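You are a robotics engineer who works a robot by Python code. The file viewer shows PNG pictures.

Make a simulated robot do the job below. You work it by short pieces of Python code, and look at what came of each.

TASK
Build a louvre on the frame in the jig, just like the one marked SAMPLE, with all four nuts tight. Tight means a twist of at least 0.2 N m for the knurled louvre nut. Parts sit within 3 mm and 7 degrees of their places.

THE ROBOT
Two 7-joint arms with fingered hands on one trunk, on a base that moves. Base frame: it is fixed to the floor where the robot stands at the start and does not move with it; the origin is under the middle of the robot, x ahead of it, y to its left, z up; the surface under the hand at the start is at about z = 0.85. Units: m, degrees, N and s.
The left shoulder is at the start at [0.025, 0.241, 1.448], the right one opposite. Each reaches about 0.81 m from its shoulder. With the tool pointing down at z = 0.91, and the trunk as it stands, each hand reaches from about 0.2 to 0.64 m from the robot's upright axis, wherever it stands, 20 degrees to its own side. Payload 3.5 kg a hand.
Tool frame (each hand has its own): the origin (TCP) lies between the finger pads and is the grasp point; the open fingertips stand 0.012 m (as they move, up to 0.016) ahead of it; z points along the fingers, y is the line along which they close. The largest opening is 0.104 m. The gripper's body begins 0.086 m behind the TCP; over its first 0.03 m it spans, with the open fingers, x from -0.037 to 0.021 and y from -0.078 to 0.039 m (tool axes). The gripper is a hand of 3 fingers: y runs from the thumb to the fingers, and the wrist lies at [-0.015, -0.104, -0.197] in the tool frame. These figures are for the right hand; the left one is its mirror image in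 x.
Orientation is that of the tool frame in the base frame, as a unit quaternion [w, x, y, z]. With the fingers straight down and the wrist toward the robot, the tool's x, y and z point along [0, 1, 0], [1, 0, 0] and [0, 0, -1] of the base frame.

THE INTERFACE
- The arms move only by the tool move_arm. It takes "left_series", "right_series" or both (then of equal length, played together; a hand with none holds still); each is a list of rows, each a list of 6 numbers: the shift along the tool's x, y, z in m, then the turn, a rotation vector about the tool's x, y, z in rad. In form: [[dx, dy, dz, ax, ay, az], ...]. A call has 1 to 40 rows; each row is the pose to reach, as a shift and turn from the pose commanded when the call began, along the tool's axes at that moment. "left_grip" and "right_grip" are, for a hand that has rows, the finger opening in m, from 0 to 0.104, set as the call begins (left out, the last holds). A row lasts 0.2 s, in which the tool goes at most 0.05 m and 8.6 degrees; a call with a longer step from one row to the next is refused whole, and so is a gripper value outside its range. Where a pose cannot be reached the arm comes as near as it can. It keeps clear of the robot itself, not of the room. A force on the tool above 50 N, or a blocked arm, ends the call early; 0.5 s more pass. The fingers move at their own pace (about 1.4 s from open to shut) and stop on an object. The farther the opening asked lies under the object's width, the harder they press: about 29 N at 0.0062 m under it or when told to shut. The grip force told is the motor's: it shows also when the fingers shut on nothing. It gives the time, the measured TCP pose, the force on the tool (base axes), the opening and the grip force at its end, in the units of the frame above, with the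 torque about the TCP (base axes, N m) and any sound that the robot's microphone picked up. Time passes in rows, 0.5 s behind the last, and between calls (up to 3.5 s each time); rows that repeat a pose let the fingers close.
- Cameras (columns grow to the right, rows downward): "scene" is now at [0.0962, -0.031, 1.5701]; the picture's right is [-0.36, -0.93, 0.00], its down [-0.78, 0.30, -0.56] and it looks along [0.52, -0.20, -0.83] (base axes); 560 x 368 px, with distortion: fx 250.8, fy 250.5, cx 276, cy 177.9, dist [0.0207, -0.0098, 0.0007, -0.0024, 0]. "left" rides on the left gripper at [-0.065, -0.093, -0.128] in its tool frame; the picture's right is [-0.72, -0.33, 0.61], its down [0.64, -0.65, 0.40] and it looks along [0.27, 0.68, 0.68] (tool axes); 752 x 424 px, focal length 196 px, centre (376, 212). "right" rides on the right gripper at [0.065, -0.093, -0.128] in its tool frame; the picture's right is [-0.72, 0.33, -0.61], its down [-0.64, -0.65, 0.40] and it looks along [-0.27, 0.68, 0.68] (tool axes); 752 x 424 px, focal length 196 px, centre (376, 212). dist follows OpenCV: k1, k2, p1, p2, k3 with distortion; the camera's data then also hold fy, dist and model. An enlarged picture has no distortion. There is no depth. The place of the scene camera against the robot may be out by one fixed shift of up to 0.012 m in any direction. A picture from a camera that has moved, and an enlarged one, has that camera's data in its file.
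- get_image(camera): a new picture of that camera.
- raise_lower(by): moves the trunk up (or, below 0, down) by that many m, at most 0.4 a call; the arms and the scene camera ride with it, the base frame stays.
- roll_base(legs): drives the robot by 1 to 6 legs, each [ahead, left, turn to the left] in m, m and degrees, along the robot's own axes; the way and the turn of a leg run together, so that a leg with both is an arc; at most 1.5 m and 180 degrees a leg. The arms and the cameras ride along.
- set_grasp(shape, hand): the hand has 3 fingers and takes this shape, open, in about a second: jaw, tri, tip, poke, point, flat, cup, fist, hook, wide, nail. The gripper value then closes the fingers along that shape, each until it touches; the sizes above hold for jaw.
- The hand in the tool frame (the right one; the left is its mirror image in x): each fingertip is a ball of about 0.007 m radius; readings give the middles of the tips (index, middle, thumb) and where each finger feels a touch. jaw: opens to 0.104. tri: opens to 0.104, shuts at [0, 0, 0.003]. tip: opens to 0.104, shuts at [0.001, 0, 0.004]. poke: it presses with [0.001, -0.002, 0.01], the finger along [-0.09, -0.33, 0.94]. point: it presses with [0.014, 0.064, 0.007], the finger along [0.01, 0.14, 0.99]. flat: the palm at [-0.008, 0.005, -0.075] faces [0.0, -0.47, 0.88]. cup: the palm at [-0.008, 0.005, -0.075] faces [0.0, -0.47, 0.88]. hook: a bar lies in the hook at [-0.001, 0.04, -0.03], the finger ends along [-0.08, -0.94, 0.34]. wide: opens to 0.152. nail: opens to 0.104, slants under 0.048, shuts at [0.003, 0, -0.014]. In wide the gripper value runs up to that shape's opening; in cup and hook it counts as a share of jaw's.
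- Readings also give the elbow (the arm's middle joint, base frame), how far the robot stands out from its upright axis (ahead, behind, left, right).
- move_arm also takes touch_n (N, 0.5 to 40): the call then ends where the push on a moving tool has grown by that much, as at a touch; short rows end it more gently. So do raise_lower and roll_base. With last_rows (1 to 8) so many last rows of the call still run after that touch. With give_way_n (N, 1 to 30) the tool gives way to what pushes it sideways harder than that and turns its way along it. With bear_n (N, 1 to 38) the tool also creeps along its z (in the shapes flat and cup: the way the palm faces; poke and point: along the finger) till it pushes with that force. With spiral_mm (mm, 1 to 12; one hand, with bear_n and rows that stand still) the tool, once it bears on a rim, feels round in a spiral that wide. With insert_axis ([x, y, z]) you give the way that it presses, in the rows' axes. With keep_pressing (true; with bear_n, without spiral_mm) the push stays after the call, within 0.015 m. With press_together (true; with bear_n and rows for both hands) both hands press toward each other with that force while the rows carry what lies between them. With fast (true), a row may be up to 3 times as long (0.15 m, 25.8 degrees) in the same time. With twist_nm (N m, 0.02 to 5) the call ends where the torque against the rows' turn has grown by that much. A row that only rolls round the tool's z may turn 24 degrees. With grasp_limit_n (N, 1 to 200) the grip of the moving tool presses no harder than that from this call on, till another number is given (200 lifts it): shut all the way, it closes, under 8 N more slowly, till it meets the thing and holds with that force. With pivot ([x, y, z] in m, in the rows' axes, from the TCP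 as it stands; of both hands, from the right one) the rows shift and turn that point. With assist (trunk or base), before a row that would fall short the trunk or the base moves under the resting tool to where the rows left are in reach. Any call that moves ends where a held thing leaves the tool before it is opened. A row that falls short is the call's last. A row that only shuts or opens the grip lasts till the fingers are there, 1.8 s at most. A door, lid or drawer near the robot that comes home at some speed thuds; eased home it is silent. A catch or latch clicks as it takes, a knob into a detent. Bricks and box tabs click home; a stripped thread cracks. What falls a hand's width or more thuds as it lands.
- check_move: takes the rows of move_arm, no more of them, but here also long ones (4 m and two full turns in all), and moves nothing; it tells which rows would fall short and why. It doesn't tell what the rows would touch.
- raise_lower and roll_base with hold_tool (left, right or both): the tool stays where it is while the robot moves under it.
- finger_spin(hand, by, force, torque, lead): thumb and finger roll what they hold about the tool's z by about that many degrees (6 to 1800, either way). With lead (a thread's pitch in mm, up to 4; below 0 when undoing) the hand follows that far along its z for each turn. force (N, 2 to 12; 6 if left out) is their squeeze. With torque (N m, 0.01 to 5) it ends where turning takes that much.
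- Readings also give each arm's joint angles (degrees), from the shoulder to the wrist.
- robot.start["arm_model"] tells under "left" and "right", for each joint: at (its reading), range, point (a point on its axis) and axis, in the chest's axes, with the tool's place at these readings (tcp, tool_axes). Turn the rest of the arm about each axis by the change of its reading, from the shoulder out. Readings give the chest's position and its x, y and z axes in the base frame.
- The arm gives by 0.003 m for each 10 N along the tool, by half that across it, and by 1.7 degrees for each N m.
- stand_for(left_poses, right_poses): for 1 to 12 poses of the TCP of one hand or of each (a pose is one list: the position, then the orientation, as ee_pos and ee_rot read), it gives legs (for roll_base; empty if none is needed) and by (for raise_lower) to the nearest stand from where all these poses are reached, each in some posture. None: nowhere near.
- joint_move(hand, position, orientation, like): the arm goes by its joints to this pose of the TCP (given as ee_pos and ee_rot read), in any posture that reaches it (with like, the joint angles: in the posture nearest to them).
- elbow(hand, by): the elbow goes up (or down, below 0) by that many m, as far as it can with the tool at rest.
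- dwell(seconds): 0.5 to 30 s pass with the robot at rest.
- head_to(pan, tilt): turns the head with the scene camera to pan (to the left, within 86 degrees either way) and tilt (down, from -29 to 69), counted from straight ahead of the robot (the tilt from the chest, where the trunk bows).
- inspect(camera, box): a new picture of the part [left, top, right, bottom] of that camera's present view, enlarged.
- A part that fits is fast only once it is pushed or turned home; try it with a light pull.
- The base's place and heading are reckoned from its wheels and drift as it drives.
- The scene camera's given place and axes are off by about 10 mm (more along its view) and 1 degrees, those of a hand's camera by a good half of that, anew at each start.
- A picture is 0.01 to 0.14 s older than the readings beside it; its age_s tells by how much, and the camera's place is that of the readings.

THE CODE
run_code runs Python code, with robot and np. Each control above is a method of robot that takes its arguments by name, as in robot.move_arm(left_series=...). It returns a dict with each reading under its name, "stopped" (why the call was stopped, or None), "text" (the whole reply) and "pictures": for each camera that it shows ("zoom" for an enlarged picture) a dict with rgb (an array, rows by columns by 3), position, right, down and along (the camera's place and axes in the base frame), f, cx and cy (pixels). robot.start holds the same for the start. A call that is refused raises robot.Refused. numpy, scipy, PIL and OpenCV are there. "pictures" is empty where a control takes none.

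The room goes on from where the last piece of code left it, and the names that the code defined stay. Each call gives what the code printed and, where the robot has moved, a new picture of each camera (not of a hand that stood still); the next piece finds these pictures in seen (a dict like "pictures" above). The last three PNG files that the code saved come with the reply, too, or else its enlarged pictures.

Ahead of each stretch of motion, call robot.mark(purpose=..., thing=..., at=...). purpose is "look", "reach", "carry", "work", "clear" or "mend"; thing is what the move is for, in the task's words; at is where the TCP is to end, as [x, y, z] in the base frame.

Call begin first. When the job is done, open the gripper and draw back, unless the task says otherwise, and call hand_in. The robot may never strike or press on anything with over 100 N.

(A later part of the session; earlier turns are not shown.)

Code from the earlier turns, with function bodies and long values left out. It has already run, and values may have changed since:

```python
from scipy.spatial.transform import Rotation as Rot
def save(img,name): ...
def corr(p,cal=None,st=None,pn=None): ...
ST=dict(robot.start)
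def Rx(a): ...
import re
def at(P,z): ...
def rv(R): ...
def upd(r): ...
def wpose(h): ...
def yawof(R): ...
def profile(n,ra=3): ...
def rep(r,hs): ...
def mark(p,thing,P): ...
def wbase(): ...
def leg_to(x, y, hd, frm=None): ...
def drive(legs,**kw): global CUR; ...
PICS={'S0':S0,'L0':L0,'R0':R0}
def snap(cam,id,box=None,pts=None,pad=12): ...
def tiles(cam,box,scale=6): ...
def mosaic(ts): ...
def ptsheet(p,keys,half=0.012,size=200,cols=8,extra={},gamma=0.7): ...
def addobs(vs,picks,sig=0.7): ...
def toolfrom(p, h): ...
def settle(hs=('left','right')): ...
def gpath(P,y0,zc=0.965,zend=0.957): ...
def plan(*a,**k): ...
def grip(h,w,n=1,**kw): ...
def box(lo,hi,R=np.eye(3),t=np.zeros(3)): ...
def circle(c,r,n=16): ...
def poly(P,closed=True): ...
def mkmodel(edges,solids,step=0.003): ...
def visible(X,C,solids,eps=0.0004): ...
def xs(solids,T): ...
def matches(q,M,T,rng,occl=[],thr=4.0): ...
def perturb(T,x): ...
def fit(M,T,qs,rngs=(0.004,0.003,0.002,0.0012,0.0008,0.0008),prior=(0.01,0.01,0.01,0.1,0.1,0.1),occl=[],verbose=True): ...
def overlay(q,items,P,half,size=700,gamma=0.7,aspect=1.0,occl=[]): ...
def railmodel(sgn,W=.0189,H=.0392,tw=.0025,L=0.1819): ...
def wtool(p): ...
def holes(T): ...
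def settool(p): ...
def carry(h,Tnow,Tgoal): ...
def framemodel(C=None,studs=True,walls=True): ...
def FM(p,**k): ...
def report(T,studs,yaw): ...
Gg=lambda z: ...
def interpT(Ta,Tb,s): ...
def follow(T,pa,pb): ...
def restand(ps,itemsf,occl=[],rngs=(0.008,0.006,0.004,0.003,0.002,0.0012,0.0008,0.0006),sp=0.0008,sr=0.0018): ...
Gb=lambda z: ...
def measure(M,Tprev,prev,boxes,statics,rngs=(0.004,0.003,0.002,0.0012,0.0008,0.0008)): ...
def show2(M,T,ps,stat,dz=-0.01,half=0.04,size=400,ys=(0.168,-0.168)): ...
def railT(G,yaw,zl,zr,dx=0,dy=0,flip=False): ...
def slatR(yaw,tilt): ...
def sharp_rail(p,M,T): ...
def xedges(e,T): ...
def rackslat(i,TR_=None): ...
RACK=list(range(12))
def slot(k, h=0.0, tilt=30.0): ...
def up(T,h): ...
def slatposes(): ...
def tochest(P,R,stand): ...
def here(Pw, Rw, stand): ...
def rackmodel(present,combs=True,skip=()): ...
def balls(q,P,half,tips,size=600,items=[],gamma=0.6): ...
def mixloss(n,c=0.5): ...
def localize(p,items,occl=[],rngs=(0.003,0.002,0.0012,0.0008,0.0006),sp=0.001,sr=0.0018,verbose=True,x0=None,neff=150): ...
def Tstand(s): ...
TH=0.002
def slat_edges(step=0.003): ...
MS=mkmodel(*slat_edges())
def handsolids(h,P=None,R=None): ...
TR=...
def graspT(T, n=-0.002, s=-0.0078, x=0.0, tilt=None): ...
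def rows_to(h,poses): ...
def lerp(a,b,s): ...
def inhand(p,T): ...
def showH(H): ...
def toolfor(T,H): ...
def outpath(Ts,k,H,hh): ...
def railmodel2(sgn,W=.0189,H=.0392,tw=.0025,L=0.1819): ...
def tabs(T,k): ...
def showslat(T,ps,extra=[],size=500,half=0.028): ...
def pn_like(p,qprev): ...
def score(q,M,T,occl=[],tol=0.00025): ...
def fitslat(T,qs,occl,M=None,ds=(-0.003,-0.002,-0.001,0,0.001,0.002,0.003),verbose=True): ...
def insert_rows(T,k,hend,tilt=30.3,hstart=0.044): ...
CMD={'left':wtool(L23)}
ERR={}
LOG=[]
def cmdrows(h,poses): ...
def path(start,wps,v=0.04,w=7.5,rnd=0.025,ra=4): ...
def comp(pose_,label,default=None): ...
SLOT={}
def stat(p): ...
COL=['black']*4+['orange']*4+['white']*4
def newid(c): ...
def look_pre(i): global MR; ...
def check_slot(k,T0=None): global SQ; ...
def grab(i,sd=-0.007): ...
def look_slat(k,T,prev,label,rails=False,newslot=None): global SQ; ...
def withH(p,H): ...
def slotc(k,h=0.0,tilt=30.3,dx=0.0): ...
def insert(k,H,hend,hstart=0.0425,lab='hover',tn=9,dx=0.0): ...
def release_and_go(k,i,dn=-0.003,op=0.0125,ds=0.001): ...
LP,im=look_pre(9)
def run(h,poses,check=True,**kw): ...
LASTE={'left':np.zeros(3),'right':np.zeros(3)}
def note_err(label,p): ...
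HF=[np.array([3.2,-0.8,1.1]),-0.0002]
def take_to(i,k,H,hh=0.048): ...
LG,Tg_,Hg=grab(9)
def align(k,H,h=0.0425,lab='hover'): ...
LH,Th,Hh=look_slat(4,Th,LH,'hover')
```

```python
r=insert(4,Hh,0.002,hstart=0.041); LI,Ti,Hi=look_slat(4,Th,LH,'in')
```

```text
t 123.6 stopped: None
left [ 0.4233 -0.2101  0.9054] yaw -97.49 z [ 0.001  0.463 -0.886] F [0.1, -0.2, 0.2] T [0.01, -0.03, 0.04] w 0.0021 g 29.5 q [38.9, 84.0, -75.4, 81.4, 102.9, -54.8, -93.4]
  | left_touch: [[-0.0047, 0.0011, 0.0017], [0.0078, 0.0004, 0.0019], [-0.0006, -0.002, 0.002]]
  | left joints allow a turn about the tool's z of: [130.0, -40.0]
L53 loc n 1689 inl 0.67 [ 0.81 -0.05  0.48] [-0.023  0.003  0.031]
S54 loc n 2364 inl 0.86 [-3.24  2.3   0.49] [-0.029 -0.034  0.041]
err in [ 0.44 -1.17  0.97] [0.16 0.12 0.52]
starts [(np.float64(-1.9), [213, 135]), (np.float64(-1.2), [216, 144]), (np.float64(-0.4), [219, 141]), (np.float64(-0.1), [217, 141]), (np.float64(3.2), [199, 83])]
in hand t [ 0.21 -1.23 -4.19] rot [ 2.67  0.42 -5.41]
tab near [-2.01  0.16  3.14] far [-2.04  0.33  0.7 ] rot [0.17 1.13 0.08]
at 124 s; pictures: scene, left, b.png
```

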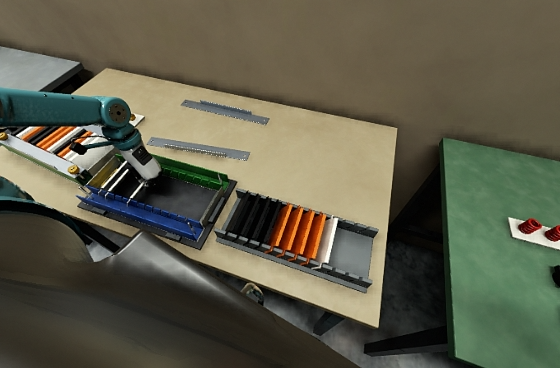

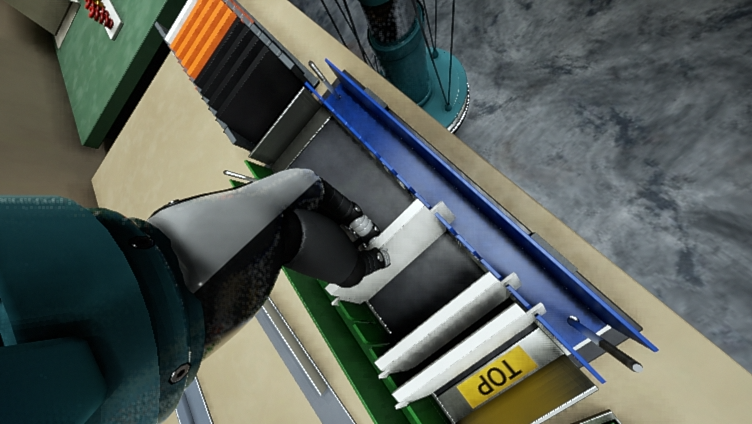

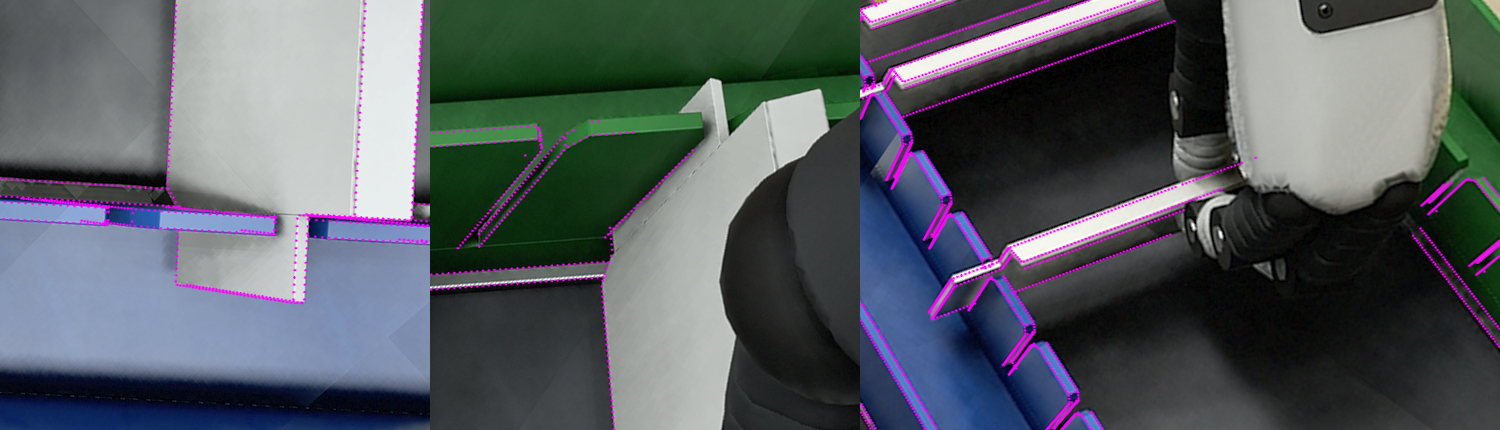

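```python
def measure_slots(ks,ps,extra=[]):
    for k in ks:
        T0=SLOT.pop(k); occ=sum([xs(M['solids'],T) for M,T in stat(ps[0])],[])+handsolids('left')+extra
        best=None
        for dx in (-0.0015,0,0.0015):
            Ti_=slotc(k,0,31.5,dx); T=fit(MS,Ti_,[corr(p) for p in ps],rngs=(0.0015,0.001,0.0007,0.0006),prior=(0.002,0.001,0.001,0.02,0.01,0.01),occl=occ,verbose=False)
            sc=sum(score(corr(p),MS,T,occ) for p in ps)
            if best is None or sc>best[0]: best=(sc,T)
        print('slot',k,int(best[0]),end=' '); tabs(best[1],k); SLOT[k]=best[1]
measure_slots([0,1],[PICS['L45'],PICS['S52']] if False else [LI,PICS['S54']])
a=comp(toolfor(slotc(4,0.0012),Hi),'in'); r=run('left',[a,a],touch_n=9)
p=snap('left',newid('L'),[330,170,520,320]); localize(p,stat(p),handsolids('left')+xs(MS['solids'],Ti)); note_err('in',p)
T_=fit(MS,follow(Ti,LI,p),[corr(p)],rngs=(0.002,0.0012,0.0008),prior=(0.001,0.0005,0.0005,0.02,0.02,0.02),occl=handsolids('left'),verbose=False); tabs(T_,4)
r=release_and_go(4,8,dn=-0.002)
LP,im=look_pre(8); save(im,'b.png')
```

```text
slot 0 480 tab near [ 1.62  0.55 -0.25] far [1.62 0.79 0.27] rot [ 2.35 -0.24  0.11]
slot 1 442 tab near [-0.57  0.55 -0.02] far [-0.57  0.82  0.65] rot [ 2.62 -0.31  0.13]
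t 124.3 stopped: None
left [ 0.4244 -0.2102  0.9044] yaw -98.21 z [ 0.022  0.464 -0.886] F [0.4, 0.1, -0.3] T [0.0, -0.04, 0.03] w 0.0014 g 29.3 q [38.7, 84.2, -75.4, 82.0, 102.4, -53.7, -93.7]
  | left_touch: [[-0.0054, 0.0009, 0.0019], [0.008, -0.0007, 0.0031], [0.0005, -0.0019, 0.0009]]
  | left joints allow a turn about the tool's z of: [130.0, -40.0]
L55 loc n 447 inl 0.79 [-0.14  0.08 -1.4 ] [-0.051  0.046  0.065]
err in [ 0.52 -0.82  0.72] [0.27 0.34 0.22]
tab near [-0.03  0.48  0.78] far [-0.03  1.06  0.46] rot [0.88 0.15 0.27]
t 129.2 stopped: None
left [ 0.3898 -0.7548  0.9191] yaw -94.18 z [ 0.027  0.461 -0.887] F [-0.4, -0.2, -0.3] T [-0.02, -0.03, -0.01] w 0.0132 g 0.0 q [55.9, 16.6, -81.7, 90.2, 57.0, -77.8, -7.6]
  | left joints allow a turn about the tool's z of: [80.0, -90.0]
L56 loc n 864 inl 0.83 [ 0.84 -1.48  2.07] [-0.05  -0.063  0.064]
err pre [ 4.01 -1.81  2.02] [0.15 0.27 0.15]
tips in slat [[-5.8, -16.6, 20.9], [11.0, -15.9, 20.4], [-0.4, 11.0, 19.7]]
at 129 s; pictures: scene, left, b.png
```

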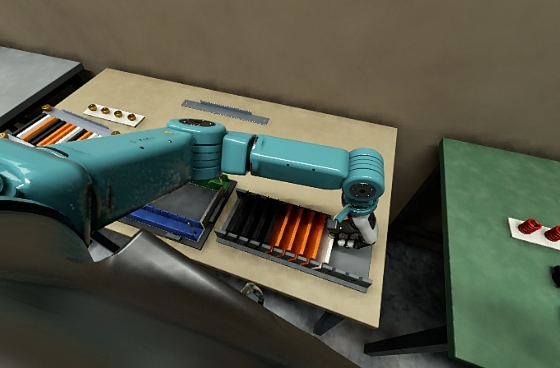

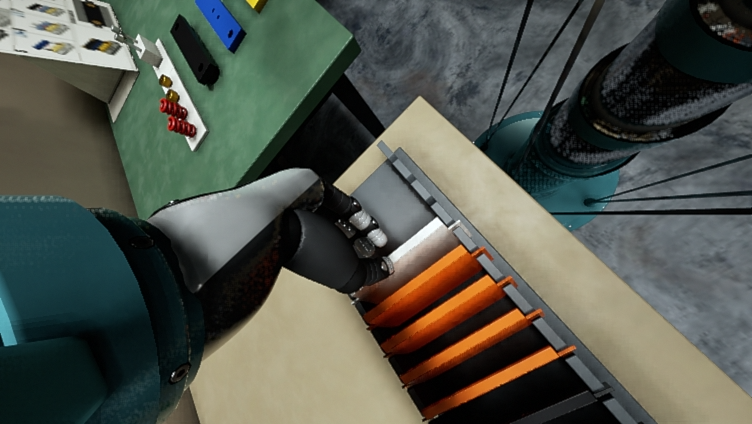

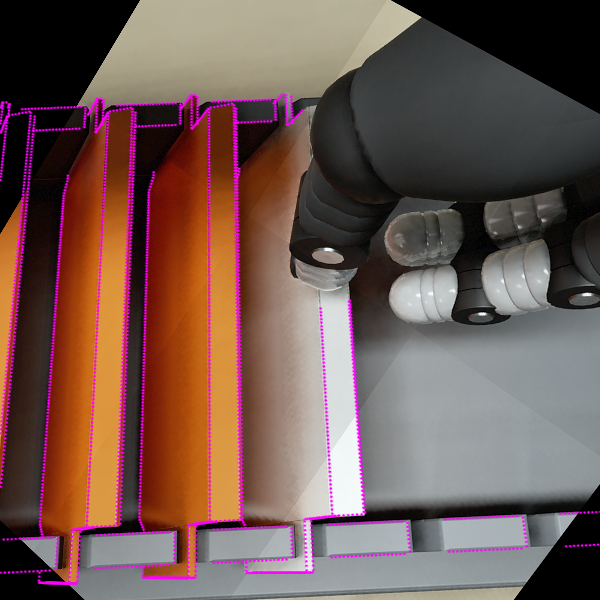

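```python
def grab(i,sd=-0.0092):
    Ts=rackslat(i); a=comp(graspT(up(Ts,0.024),n=-0.0034,s=sd),'pre'); b=comp(graspT(Ts,n=-0.0034,s=sd),'pre')
    r=run('left',[lerp(a,b,s) for s in np.r_[0,profile(6,2)]],touch_n=3)
    assert r['stopped'] is None
    c=(b[0]+Ts[0][:,1]*0.0014,b[1]); r=run('left',[c]*3,left_grip=0.0); print(ST['left_fingertips'])
    assert ST['left_grip_force']>20 and len(ST.get('left_touch',[]))>=2
    p=snap('left',newid('L'),pts=[Ts[1]+TR[0]@[x,y,z] for x in (-0.075,0.075) for y in (-0.06,0.06) for z in (-0.02,0)],pad=4)
    localize(p,[(rackmodel(RACK,skip=(i,)),TR)],handsolids('left')); note_err('grip',p)
    T=fit(MS,Ts,[corr(p)],rngs=(0.002,0.0012,0.0008,0.0006),prior=(0.001,0.0005,0.0005,0.03,0.01,0.01),occl=handsolids('left')+xs(rackmodel([j for j in RACK if j!=i])['solids'],TR),verbose=False)
    H=inhand(p,T); showH(H); RACK.remove(i)
    return p,T,H
def rep(r,hs):
    print('t',r.get('t'),'stopped:',r['stopped'])
    for h in hs:
        P,R=wpose(h); print(' ',h,P,'yaw %.1f'%yawof(R),'F',r.get(h+'_mean force',ST[h+'_wrist_force']),'T',ST[h+'_wrist_torque'],'w',ST[h+'_width'],'g',ST[h+'_grip_force'],'touch',r.get(h+'_touch'))
    known=('t:','left_','right_','trunk travel','robot x','stands out','chest','head pan','left joints allow','right joints allow','stopped in')
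    for l in r['text'].split('\n'):
        if not l.startswith(known): print('  |',l)
SLOT[4]=slotc(4,0,32.3)
LG,Tg_,Hg=grab(8); take_to(8,10,Hg); LH,Th,Hh=look_slat(10,Tg_,LG,'hover')
```

```text
t 131.0 stopped: None
  left [ 0.3897 -0.7411  0.8943] yaw -93.6 F [0.1, 0.4, 0.3] T [0.0, 0.01, -0.01] w 0.0132 g 0.1 touch None
t 132.1 stopped: None
  left [ 0.3903 -0.7392  0.8945] yaw -93.6 F [-0.3, 0.57, 0.13] T [0.03, 0.02, 0.02] w 0.0007 g 29.0 touch [[-0.0076, 0.0005, 0.0026], [0.0114, 0.0008, 0.0033], [0.0006, -0.0024, 0.0022]]
[[-0.0066, 0.0038, 0.0034], [0.011, 0.0042, 0.0026], [0.0003, -0.0066, 0.0017]]
L57 loc n 635 inl 0.87 [-0.02  0.25  0.18] [ 0.029 -0.046 -0.083]
err grip [ 3.89 -0.93  0.12] [0.37 0.2  0.2 ]
in hand t [ 0.   -1.25 -7.26] rot [3.12 0.16 0.01]
t 136.4 stopped: None
  left [ 0.4133 -0.3809  0.941 ] yaw -92.9 F [-0.5, -0.1, -0.2] T [-0.05, 0.03, -0.01] w 0.0 g 28.5 touch [[-0.007, -0.0011, 0.0031], [0.0095, 0.0003, 0.0039], [-0.0005, -0.0021, 0.0018]]
L58 loc n 792 inl 0.79 [-0.08  1.13  0.25] [ 0.008 -0.05   0.028]
S59 loc n 2806 inl 0.85 [-2.98  1.96 -0.04] [-0.002 -0.031  0.053]
err hover [ 0.27 -0.43  0.7 ] [-0.02  0.13  0.18]
starts [(np.float64(-1.7), [224, 147]), (np.float64(-1.0), [233, 155]), (np.float64(-0.9), [233, 156]), (np.float64(0.1), [242, 90]), (np.float64(1.4), [227, 84])]
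in hand t [ 0.27 -1.19 -8.17] rot [ 4.35 -1.36  1.66]
tab near [-1.    3.13 47.92] far [-1.01  1.82 46.78] rot [ 1.33  0.53 -0.61]
at 136 s; pictures: scene, left, b.png
```

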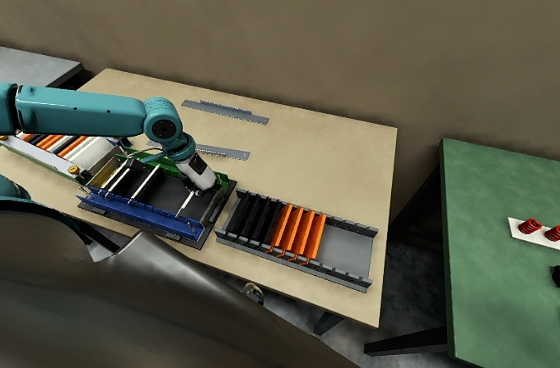

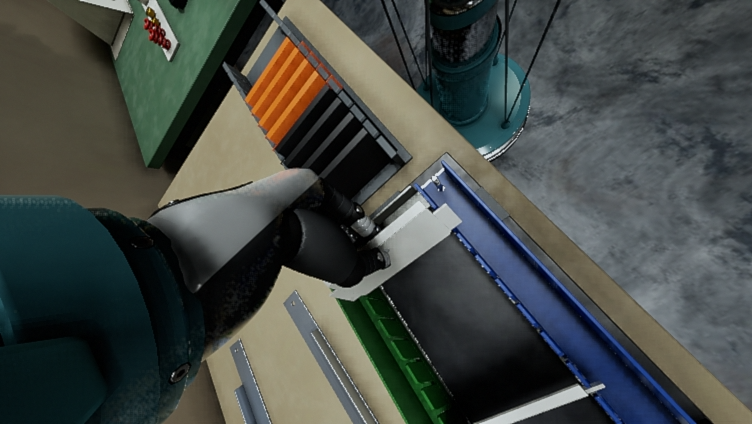

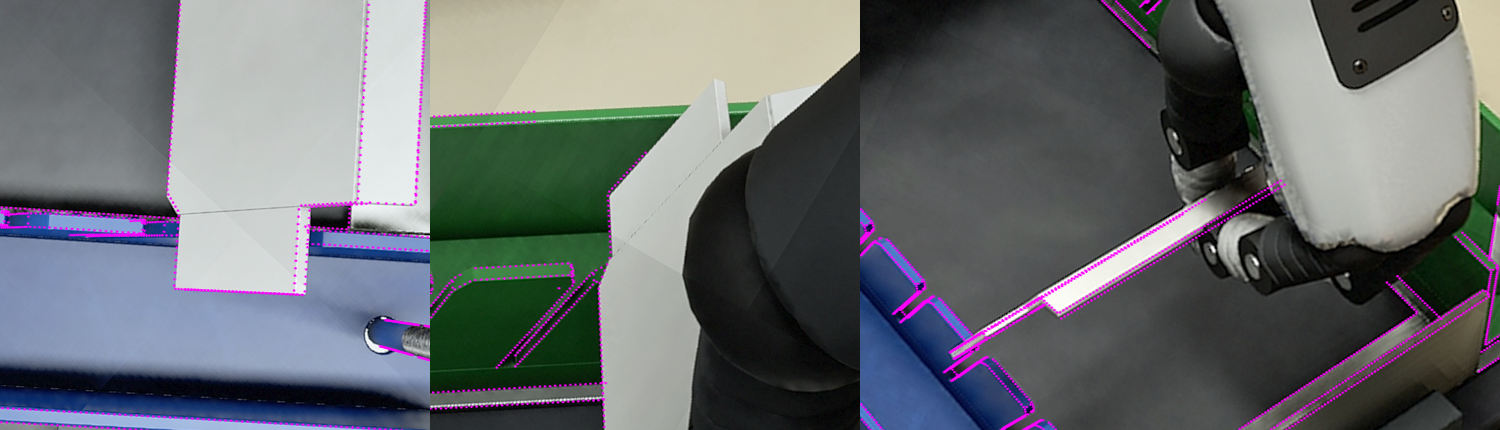

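```python
r=insert(10,Hh,0.002); LI,Ti,Hi=look_slat(10,Th,LH,'in')
```

```text
t 139.6 stopped: None
  left [ 0.4162 -0.3586  0.9006] yaw -92.4 F [0.2, -0.1, -0.1] T [0.01, 0.02, 0.0] w 0.0 g 29.3 touch [[-0.0049, -0.0007, 0.0026], [0.0101, 0.0002, 0.0029], [-0.0002, -0.002, 0.002]]
L60 loc n 749 inl 0.72 [ 0.5   0.98 -0.93] [-0.012 -0.02  -0.115]
S61 loc n 2801 inl 0.84 [-2.95  1.99  0.11] [ 0.001 -0.002  0.037]
err in [ 1.37 -1.15  0.48] [0.24 0.34 0.13]
starts [(np.float64(-2.0), [214, 156]), (np.float64(-1.4), [214, 127]), (np.float64(0.0), [219, 105]), (np.float64(0.3), [218, 111]), (np.float64(2.2), [208, 100])]
in hand t [ 0.56 -2.42 -9.32] rot [ 3.68 -1.29  1.13]
tab near [ 1.31 -0.16  3.36] far [1.3  1.15 3.07] rot [-0.14  0.14  0.61]
at 140 s; pictures: scene, left, b.png
```

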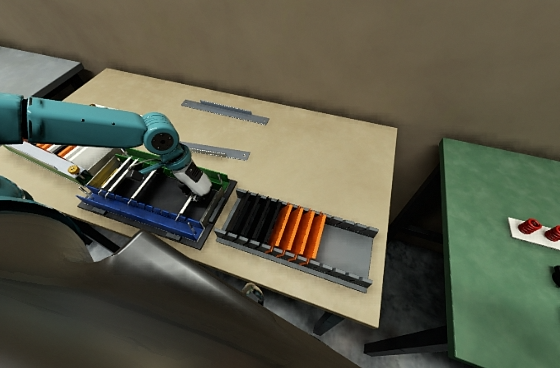

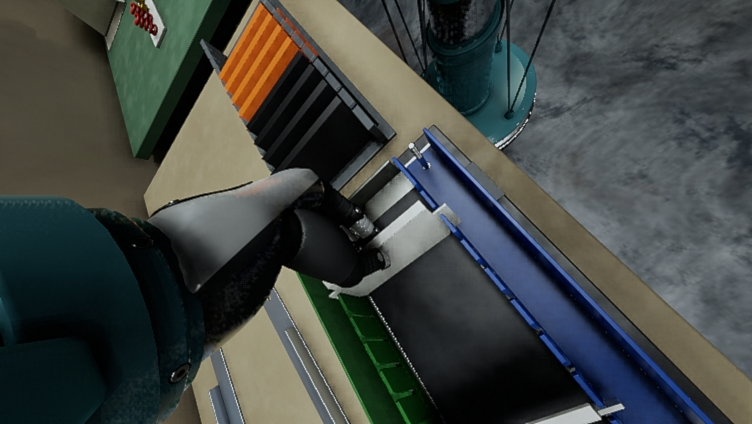

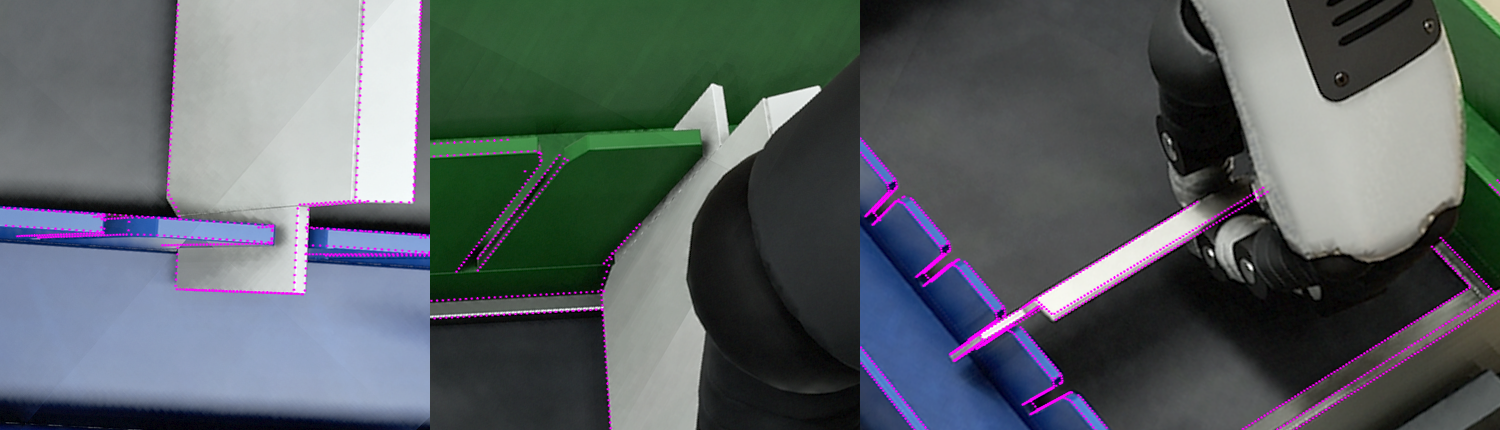

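```python
def centre(k,T,h=None):
    Tk=slot(k); d=Tk[0].T@(T[0]@[0,-TH/2,-0.03]+T[1]-(Tk[0]@[0,-TH/2,-0.03]+Tk[1]))
    if abs(d[0])>0.001:
        P,R=CMD['left']; a=(P-Tk[0][:,0]*d[0]*0.9-(Tk[0][:,2]*(d[2]-h) if h is not None else 0),R); run('left',[a],touch_n=9)
centre(10,Ti,0.0015)
r=release_and_go(10,7,dn=-0.002); SLOT[10]=slotc(10,0,32.3)
LP,im=look_pre(7); save(im,'b.png')
```

```text
t 140.3 stopped: None
  left [ 0.4146 -0.3581  0.8995] yaw -92.5 F [-0.4, -0.2, -0.1] T [0.03, 0.02, -0.02] w 0.0 g 29.0 touch [[-0.005, -0.0004, 0.0035], [0.0115, 0.0005, 0.0033], [0.001, -0.0017, 0.0021]]
t 144.4 stopped: None
  left [ 0.3908 -0.7254  0.917 ] yaw -93.3 F [-0.1, 0.0, 0.6] T [-0.01, 0.02, -0.01] w 0.0109 g 0.1 touch None
L62 loc n 875 inl 0.86 [-0.01 -1.16  2.49] [-0.1   -0.027  0.067]
err pre [ 3.72 -1.98  1.35] [ 0.09 -0.07  0.43]
tips in slat [[-5.7, -17.8, 17.7], [10.3, -17.2, 17.8], [-0.5, 10.1, 17.6]]
at 144 s; pictures: scene, left, b.png
```

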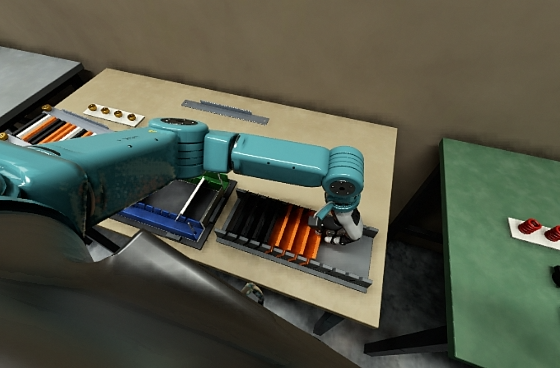

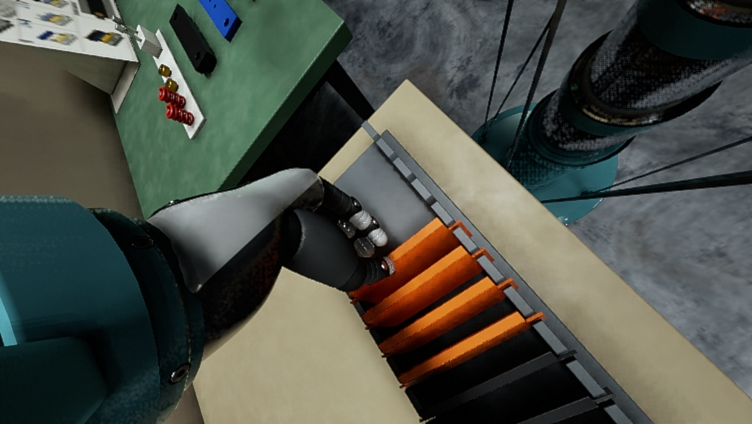

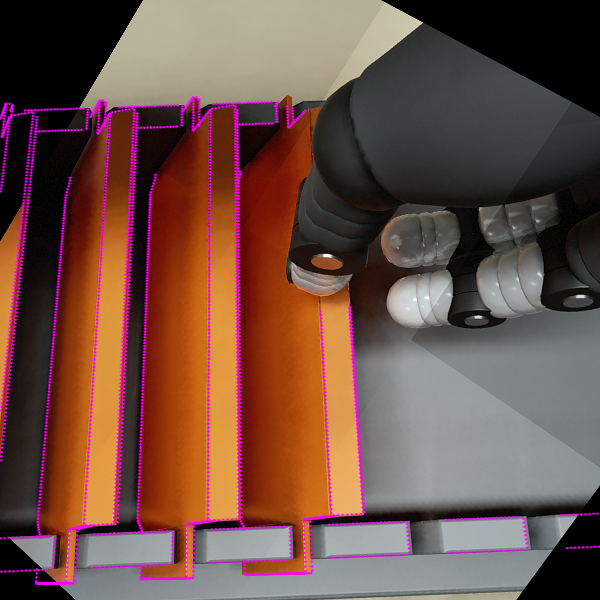

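```python
HF=[np.array([3.7,-1.1,1.3]),-0.0008]
ERR['hover']=(np.array([0.0004,-0.0006,0.0007]),np.radians([0.1,0.1,0.35]))
LG,Tg_,Hg=grab(7,sd=-0.0085); take_to(7,2,Hg); LH,Th,Hh=look_slat(2,Tg_,LG,'hover')
```

```text
t 146.3 stopped: None
  left [ 0.3914 -0.7108  0.8935] yaw -93.9 F [0.0, -0.6, 0.2] T [0.0, 0.01, 0.0] w 0.0108 g 0.1 touch None
t 147.4 stopped: None
  left [ 0.3939 -0.7097  0.8964] yaw -93.8 F [0.01, 0.62, 0.93] T [0.08, 0.0, 0.07] w 0.0001 g 29.2 touch [[-0.0058, 0.0003, 0.0024], [0.0103, -0.0007, 0.0022], [0.0005, -0.0025, 0.0031]]
[[-0.0046, 0.0036, 0.0046], [0.0096, 0.0053, 0.0031], [0.0002, -0.005, 0.0021]]
L63 loc n 645 inl 0.84 [ 0.53 -0.16 -0.36] [-0.03  -0.068  0.015]
err grip [ 3.53 -0.11 -0.34] [-0.13  0.04  0.16]
in hand t [ 1.02  0.25 -6.14] rot [ 3.72  0.16 -0.24]
t 152.4 stopped: None
  left [ 0.4253 -0.1834  0.9433] yaw -92.5 F [0.2, -0.2, -1.0] T [-0.04, -0.01, 0.0] w 0.0001 g 29.3 touch [[-0.0065, 0.0013, 0.0041], [0.0104, 0.0008, 0.0028], [-0.001, -0.0011, 0.0038]]
L64 loc n 1944 inl 0.67 [ 0.25  0.3  -0.09] [ 0.011  0.008 -0.081]
S65 loc n 3064 inl 0.81 [-3.12  1.17  0.11] [ 0.038 -0.01   0.044]
err hover [ 0.5  -0.54  1.09] [0.57 0.09 0.53]
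starts [(np.float64(-1.5), [226, 138]), (np.float64(-0.9), [233, 146]), (np.float64(-0.8), [235, 147]), (np.float64(-0.0), [244, 105]), (np.float64(0.8), [238, 89])]
in hand t [ 0.81 -0.6  -6.83] rot [ 1.05 -1.06  1.42]
tab near [-0.12 -2.06 48.14] far [-0.12 -1.51 48.  ] rot [-1.88  0.06  0.26]
at 152 s; pictures: scene, left, b.png
```

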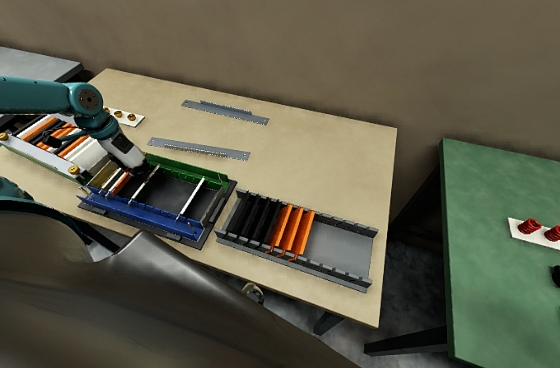

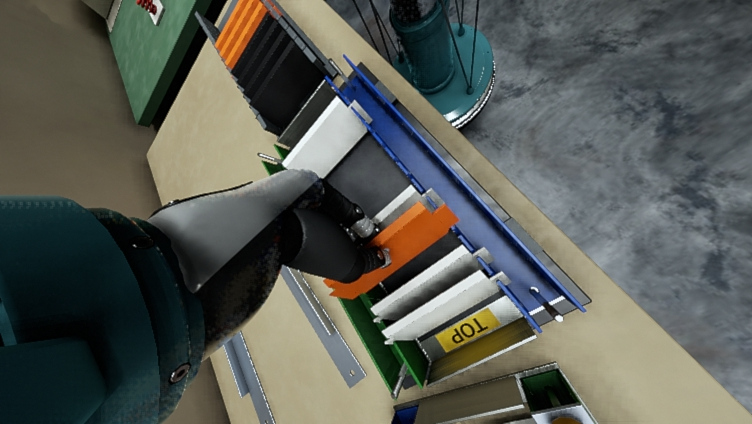

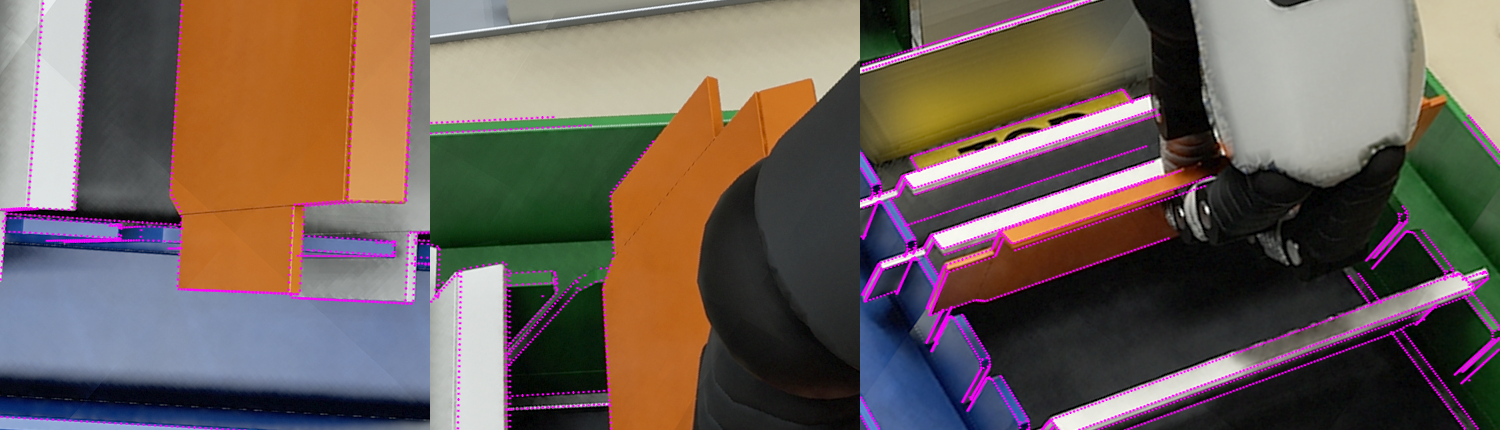

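```python
r=insert(2,Hh,0.009); LI,Ti,Hi=look_slat(2,Th,LH,'in')
```

```text
t 155.1 stopped: None
  left [ 0.4267 -0.1635  0.9076] yaw -93.0 F [0.2, 1.5, -1.2] T [-0.01, 0.04, -0.01] w 0.0001 g 28.8 touch [[-0.0061, 0.0012, 0.0041], [0.0097, 0.0008, 0.0034], [-0.001, -0.0008, 0.0034]]
L66 loc n 2031 inl 0.66 [0.38 0.37 0.13] [-0.045  0.003 -0.113]
S67 loc n 3033 inl 0.82 [-3.08  0.82  0.19] [ 0.056 -0.002  0.038]
err in [ 0.4  -0.88  0.47] [0.16 0.12 0.09]
starts [(np.float64(-1.7), [174, 86]), (np.float64(-0.9), [176, 160]), (np.float64(-0.6), [182, 143]), (np.float64(0.8), [180, 101]), (np.float64(1.4), [174, 86])]
in hand t [ 0.69 -0.8  -7.37] rot [ 0.81 -0.63  1.05]
tab near [ 0.28 -0.94  8.49] far [ 0.27 -0.45  9.89] rot [-0.36 -0.64  0.23]
at 155 s; pictures: scene, left, b.png
```

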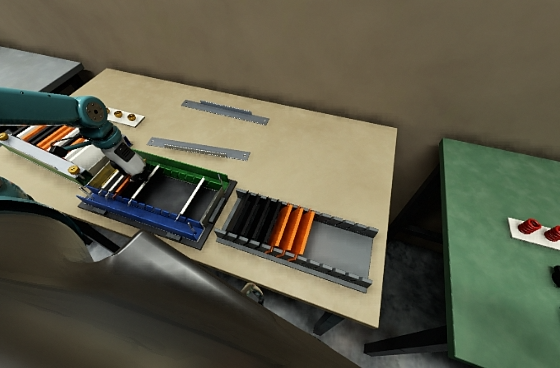

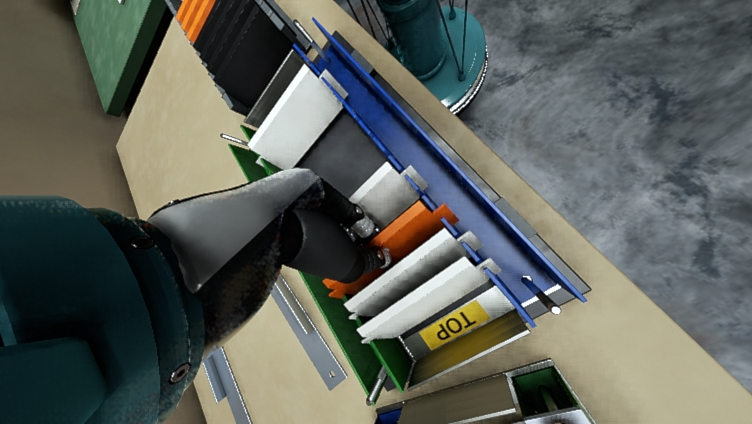

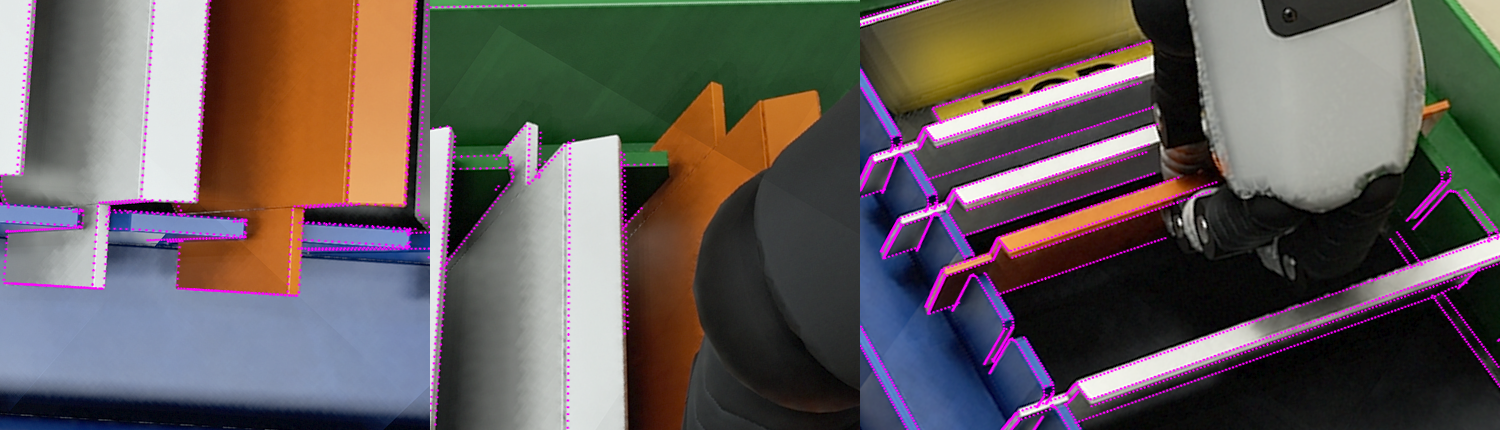

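```python
def release_and_go(k,i,dn=-0.002,op=0.0125,ds=0.001):
    Pc,Rc=CMD['left']; Rk=slot(k)[0]; a=(Pc+Rk[:,1]*dn+Rk[:,2]*ds,Rc)
    pre=comp(graspT(up(rackslat(i),0.026),n=-0.003),'pre')
    s_=rackslat(i)[0][:,2]
    b=(a[0]+Rk[:,2]*0.026,Rc); c=(pre[0]+s_*0.024,pre[1])
    zt=max(b[0][2],c[0][2])+0.006
    poses=[a,a,a]+path(a,[b,(at(b[0]+Rk[:,2]*0.02,zt),Rc),(at(c[0]+[0,0.012,0],zt),c[1]),c,pre],v=0.042,rnd=0.016,ra=5)+[pre]
    mark('reach',COL[i]+' slat',graspT(rackslat(i))[0])
    r=run('left',poses,left_grip=op); SLOT[k]=slotc(k,0,32.3); return r
def pre_ok(i):
    p,im=look_pre(i); Ts=rackslat(i); Pt,Rt=wtool(p); d=Ts[0].T@(Pt-graspT(up(Ts,0.026),n=-0.003)[0]); save(im,'b.png')
    assert np.abs(d).max()<0.005,d
r=release_and_go(2,6); pre_ok(6)
HF=[np.array([3.0,-1.1,1.3]),-0.0007]
LG,Tg_,Hg=grab(6,sd=-0.0085); take_to(6,5,Hg); LH,Th,Hh=look_slat(5,Tg_,LG,'hover')
```

```text
t 159.9 stopped: None
  left [ 0.3934 -0.6958  0.919 ] yaw -94.0 F [-0.7, 0.4, -0.2] T [-0.04, 0.02, 0.04] w 0.0118 g 0.0 touch None
L68 loc n 931 inl 0.84 [0.3  1.31 1.21] [-0.017 -0.008  0.054]
err pre [ 3.24 -1.46  0.02] [ 0.32 -0.18  0.2 ]
tips in slat [[-6.5, -16.5, 17.6], [11.4, -17.9, 16.4], [-0.4, 10.5, 16.3]]
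t 161.8 stopped: None
  left [ 0.3946 -0.6815  0.8959] yaw -93.7 F [0.5, 0.4, -0.1] T [-0.01, -0.01, 0.0] w 0.0118 g 0.1 touch None
t 162.9 stopped: None
  left [ 0.3951 -0.6803  0.8971] yaw -93.7 F [0.11, 0.37, 0.46] T [0.06, -0.01, 0.04] w 0.0 g 28.8 touch [[-0.0065, 0.0008, 0.0019], [0.0111, 0.0001, 0.0029], [0.0004, -0.0024, 0.0029]]
[[-0.0053, 0.0053, 0.0036], [0.0111, 0.0053, 0.0036], [-0.0001, -0.0065, 0.003]]
L69 loc n 634 inl 0.88 [ 0.76 -0.25 -0.86] [-0.014 -0.049 -0.091]
err grip [ 3.68 -0.47  0.19] [ 0.2  -0.14  0.2 ]
in hand t [-0.18  0.12 -4.15] rot [ 3.26  0.06 -0.05]
t 167.3 stopped: None
  left [ 0.4232 -0.2583  0.944 ] yaw -93.0 F [-0.7, 0.3, -0.4] T [-0.01, 0.04, 0.02] w 0.0 g 29.0 touch [[-0.0056, 0.001, 0.0026], [0.0117, 0.0017, 0.0031], [-0.001, -0.0012, 0.0026]]
L70 loc n 2241 inl 0.65 [-0.44  0.63 -0.36] [ 0.038  0.033 -0.104]
S71 loc n 3205 inl 0.80 [-3.08  0.82  0.26] [0.045 0.003 0.044]
err hover [ 0.46 -0.98  0.25] [0.14 0.02 0.24]
starts [(np.float64(-1.6), [224, 154]), (np.float64(-0.9), [241, 161]), (np.float64(-0.7), [243, 163]), (np.float64(-0.3), [247, 127]), (np.float64(0.7), [242, 59])]
in hand t [-0.14 -0.54 -5.48] rot [ 1.52 -0.37  1.09]
tab near [ 0.79 -2.75 46.86] far [ 0.77 -2.14 48.91] rot [-1.61 -0.95  0.28]
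at 167 s; pictures: scene, left, b.png
```

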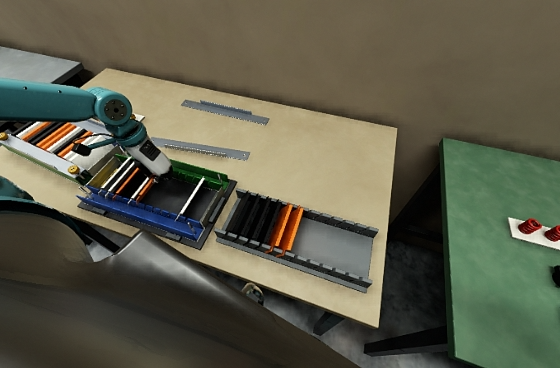

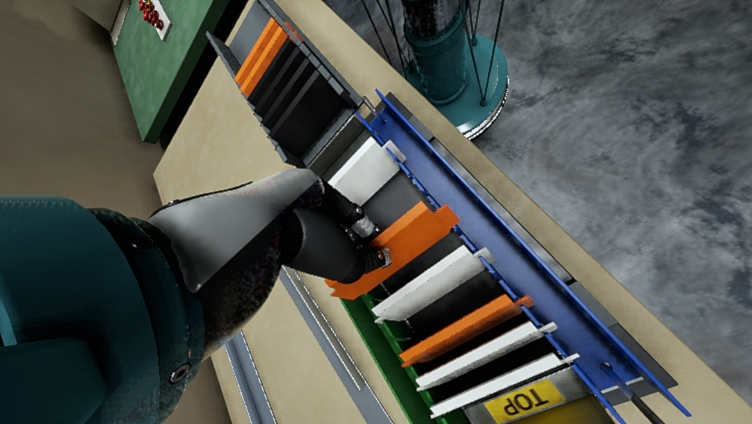

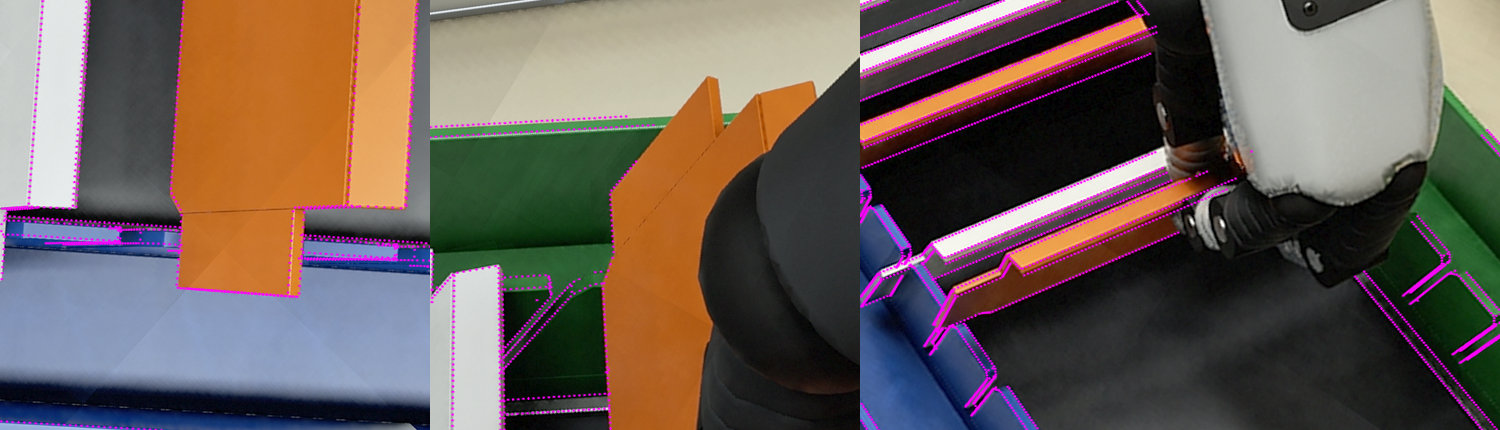

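```python
r=insert(5,Hh,0.005); LI,Ti,Hi=look_slat(5,Th,LH,'in')
```

```text
t 170.1 stopped: None
  left [ 0.4216 -0.2352  0.906 ] yaw -92.4 F [-0.3, -1.3, -0.9] T [-0.03, 0.03, 0.03] w 0.0 g 29.2 touch [[-0.0064, 0.0009, 0.003], [0.0113, 0.0012, 0.0028], [-0.0012, -0.0011, 0.0025]]
L72 loc n 2142 inl 0.67 [-0.22 -0.64  0.43] [ 0.022  0.026 -0.091]
S73 loc n 3098 inl 0.80 [-3.02  0.84  0.01] [ 0.056 -0.005  0.05 ]
err in [-0.03 -1.52  1.45] [0.07 0.15 0.35]
starts [(np.float64(-3.1), [181, 157]), (np.float64(-2.2), [180, 153]), (np.float64(-1.2), [181, 95]), (np.float64(1.8), [172, 86]), (np.float64(2.6), [169, 94])]
in hand t [-0.29 -1.13 -6.28] rot [ 0.71 -0.11  0.93]
tab near [-0.52 -0.23  7.02] far [-0.53  0.68  7.23] rot [-0.59 -0.09  0.42]
at 170 s; pictures: scene, left, b.png
```

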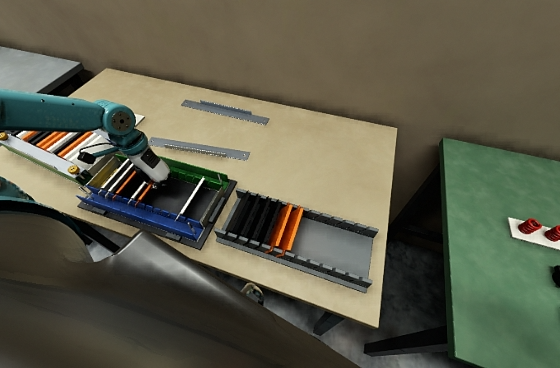

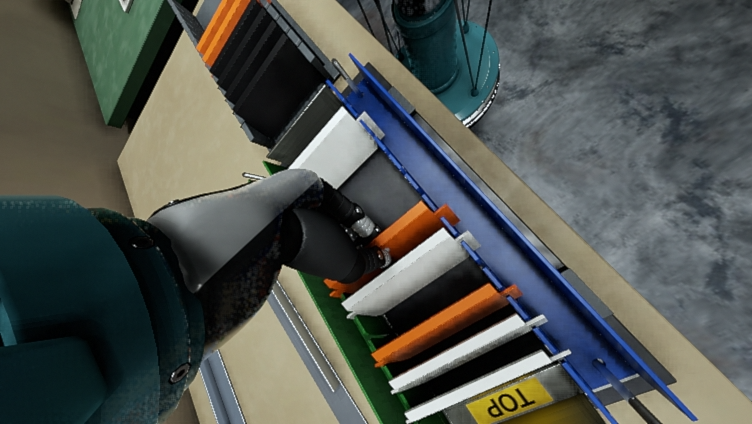

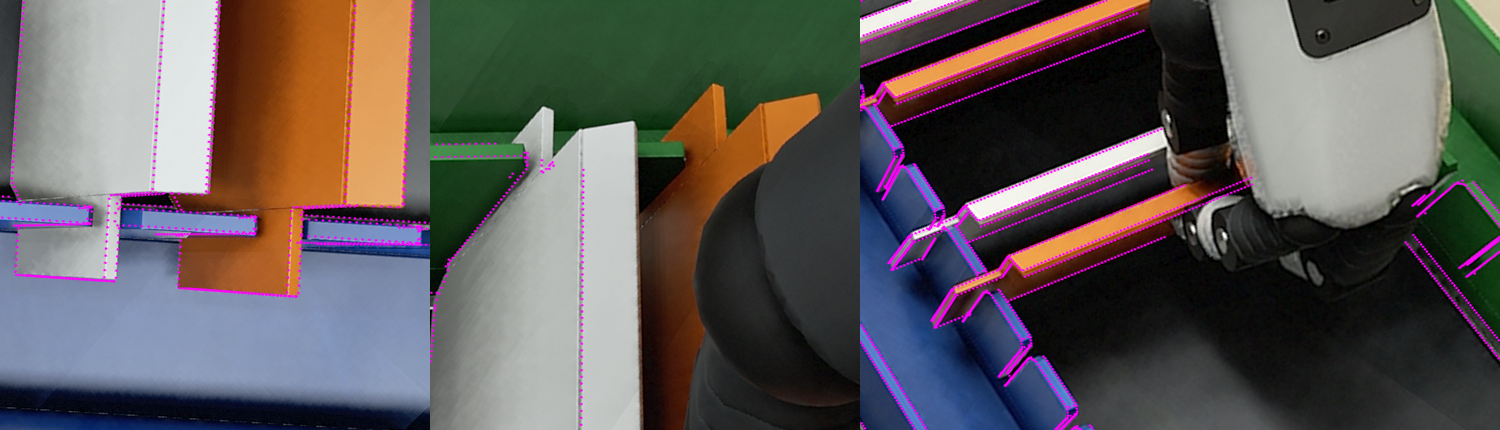

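```python
r=release_and_go(5,5,dn=-0.003); pre_ok(5)
HF=[np.array([2.3,-0.8,1.2]),-0.0007]
LG,Tg_,Hg=grab(5,sd=-0.009); take_to(5,6,Hg); LH,Th,Hh=look_slat(6,Tg_,LG,'hover')
```

```text
t 174.5 stopped: None
  left [ 0.396  -0.6656  0.9174] yaw -93.3 F [-0.6, -0.3, -0.4] T [-0.02, -0.04, 0.01] w 0.0134 g 0.1 touch None
L74 loc n 881 inl 0.86 [0.36 1.27 0.27] [-0.011 -0.008  0.057]
err pre [ 2.98 -0.93 -0.15] [ 0.21 -0.    0.46]
tips in slat [[-6.3, -16.5, 17.6], [11.0, -16.0, 17.5], [-1.6, 10.6, 18.0]]
t 176.3 stopped: None
  left [ 0.3965 -0.6524  0.8954] yaw -93.9 F [-0.7, -0.6, 0.5] T [-0.02, 0.02, 0.04] w 0.0134 g 0.1 touch None
t 177.4 stopped: None
  left [ 0.3949 -0.6499  0.8959] yaw -93.8 F [-0.02, -0.11, 0.49] T [0.03, -0.04, 0.02] w 0.0004 g 29.3 touch [[-0.0057, -0.0002, 0.0018], [0.0116, -0.001, 0.0032], [0.0001, -0.0029, 0.0018]]
[[-0.005, 0.0031, 0.0042], [0.011, 0.0044, 0.0033], [0.0002, -0.0075, 0.0025]]
L75 loc n 613 inl 0.87 [ 0.91  0.99 -0.37] [ 0.011 -0.069 -0.06 ]
err grip [ 2.38 -0.56 -0.34] [0.2  0.1  0.22]
in hand t [ 0.66 -0.95 -3.36] rot [2.84 0.23 0.02]
t 181.7 stopped: None
  left [ 0.4188 -0.2836  0.9436] yaw -92.7 F [-0.2, -0.3, -0.6] T [-0.01, 0.01, 0.04] w 0.0004 g 29.2 touch [[-0.007, -0.001, 0.0027], [0.0104, 0.0015, 0.0027], [0.0005, -0.0033, 0.002]]
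L76 loc n 2162 inl 0.65 [-0.39  0.27 -1.41] [-0.07   0.032  0.016]
S77 loc n 3518 inl 0.80 [-2.92  0.64 -0.21] [ 0.069 -0.003  0.06 ]
err hover [ 0.62 -1.11 -1.04] [0.4  0.06 0.21]
starts [(np.float64(-1.6), [223, 158]), (np.float64(-1.5), [224, 155]), (np.float64(-0.4), [234, 151]), (np.float64(-0.2), [236, 146]), (np.float64(1.2), [227, 70])]
in hand t [ 0.55 -2.05 -5.3 ] rot [ 0.65 -1.48  3.53]
tab near [-0.52  1.88 48.57] far [-0.62 -2.84 47.2 ] rot [-1.06  0.63 -2.18]
at 182 s; pictures: scene, left, b.png
```

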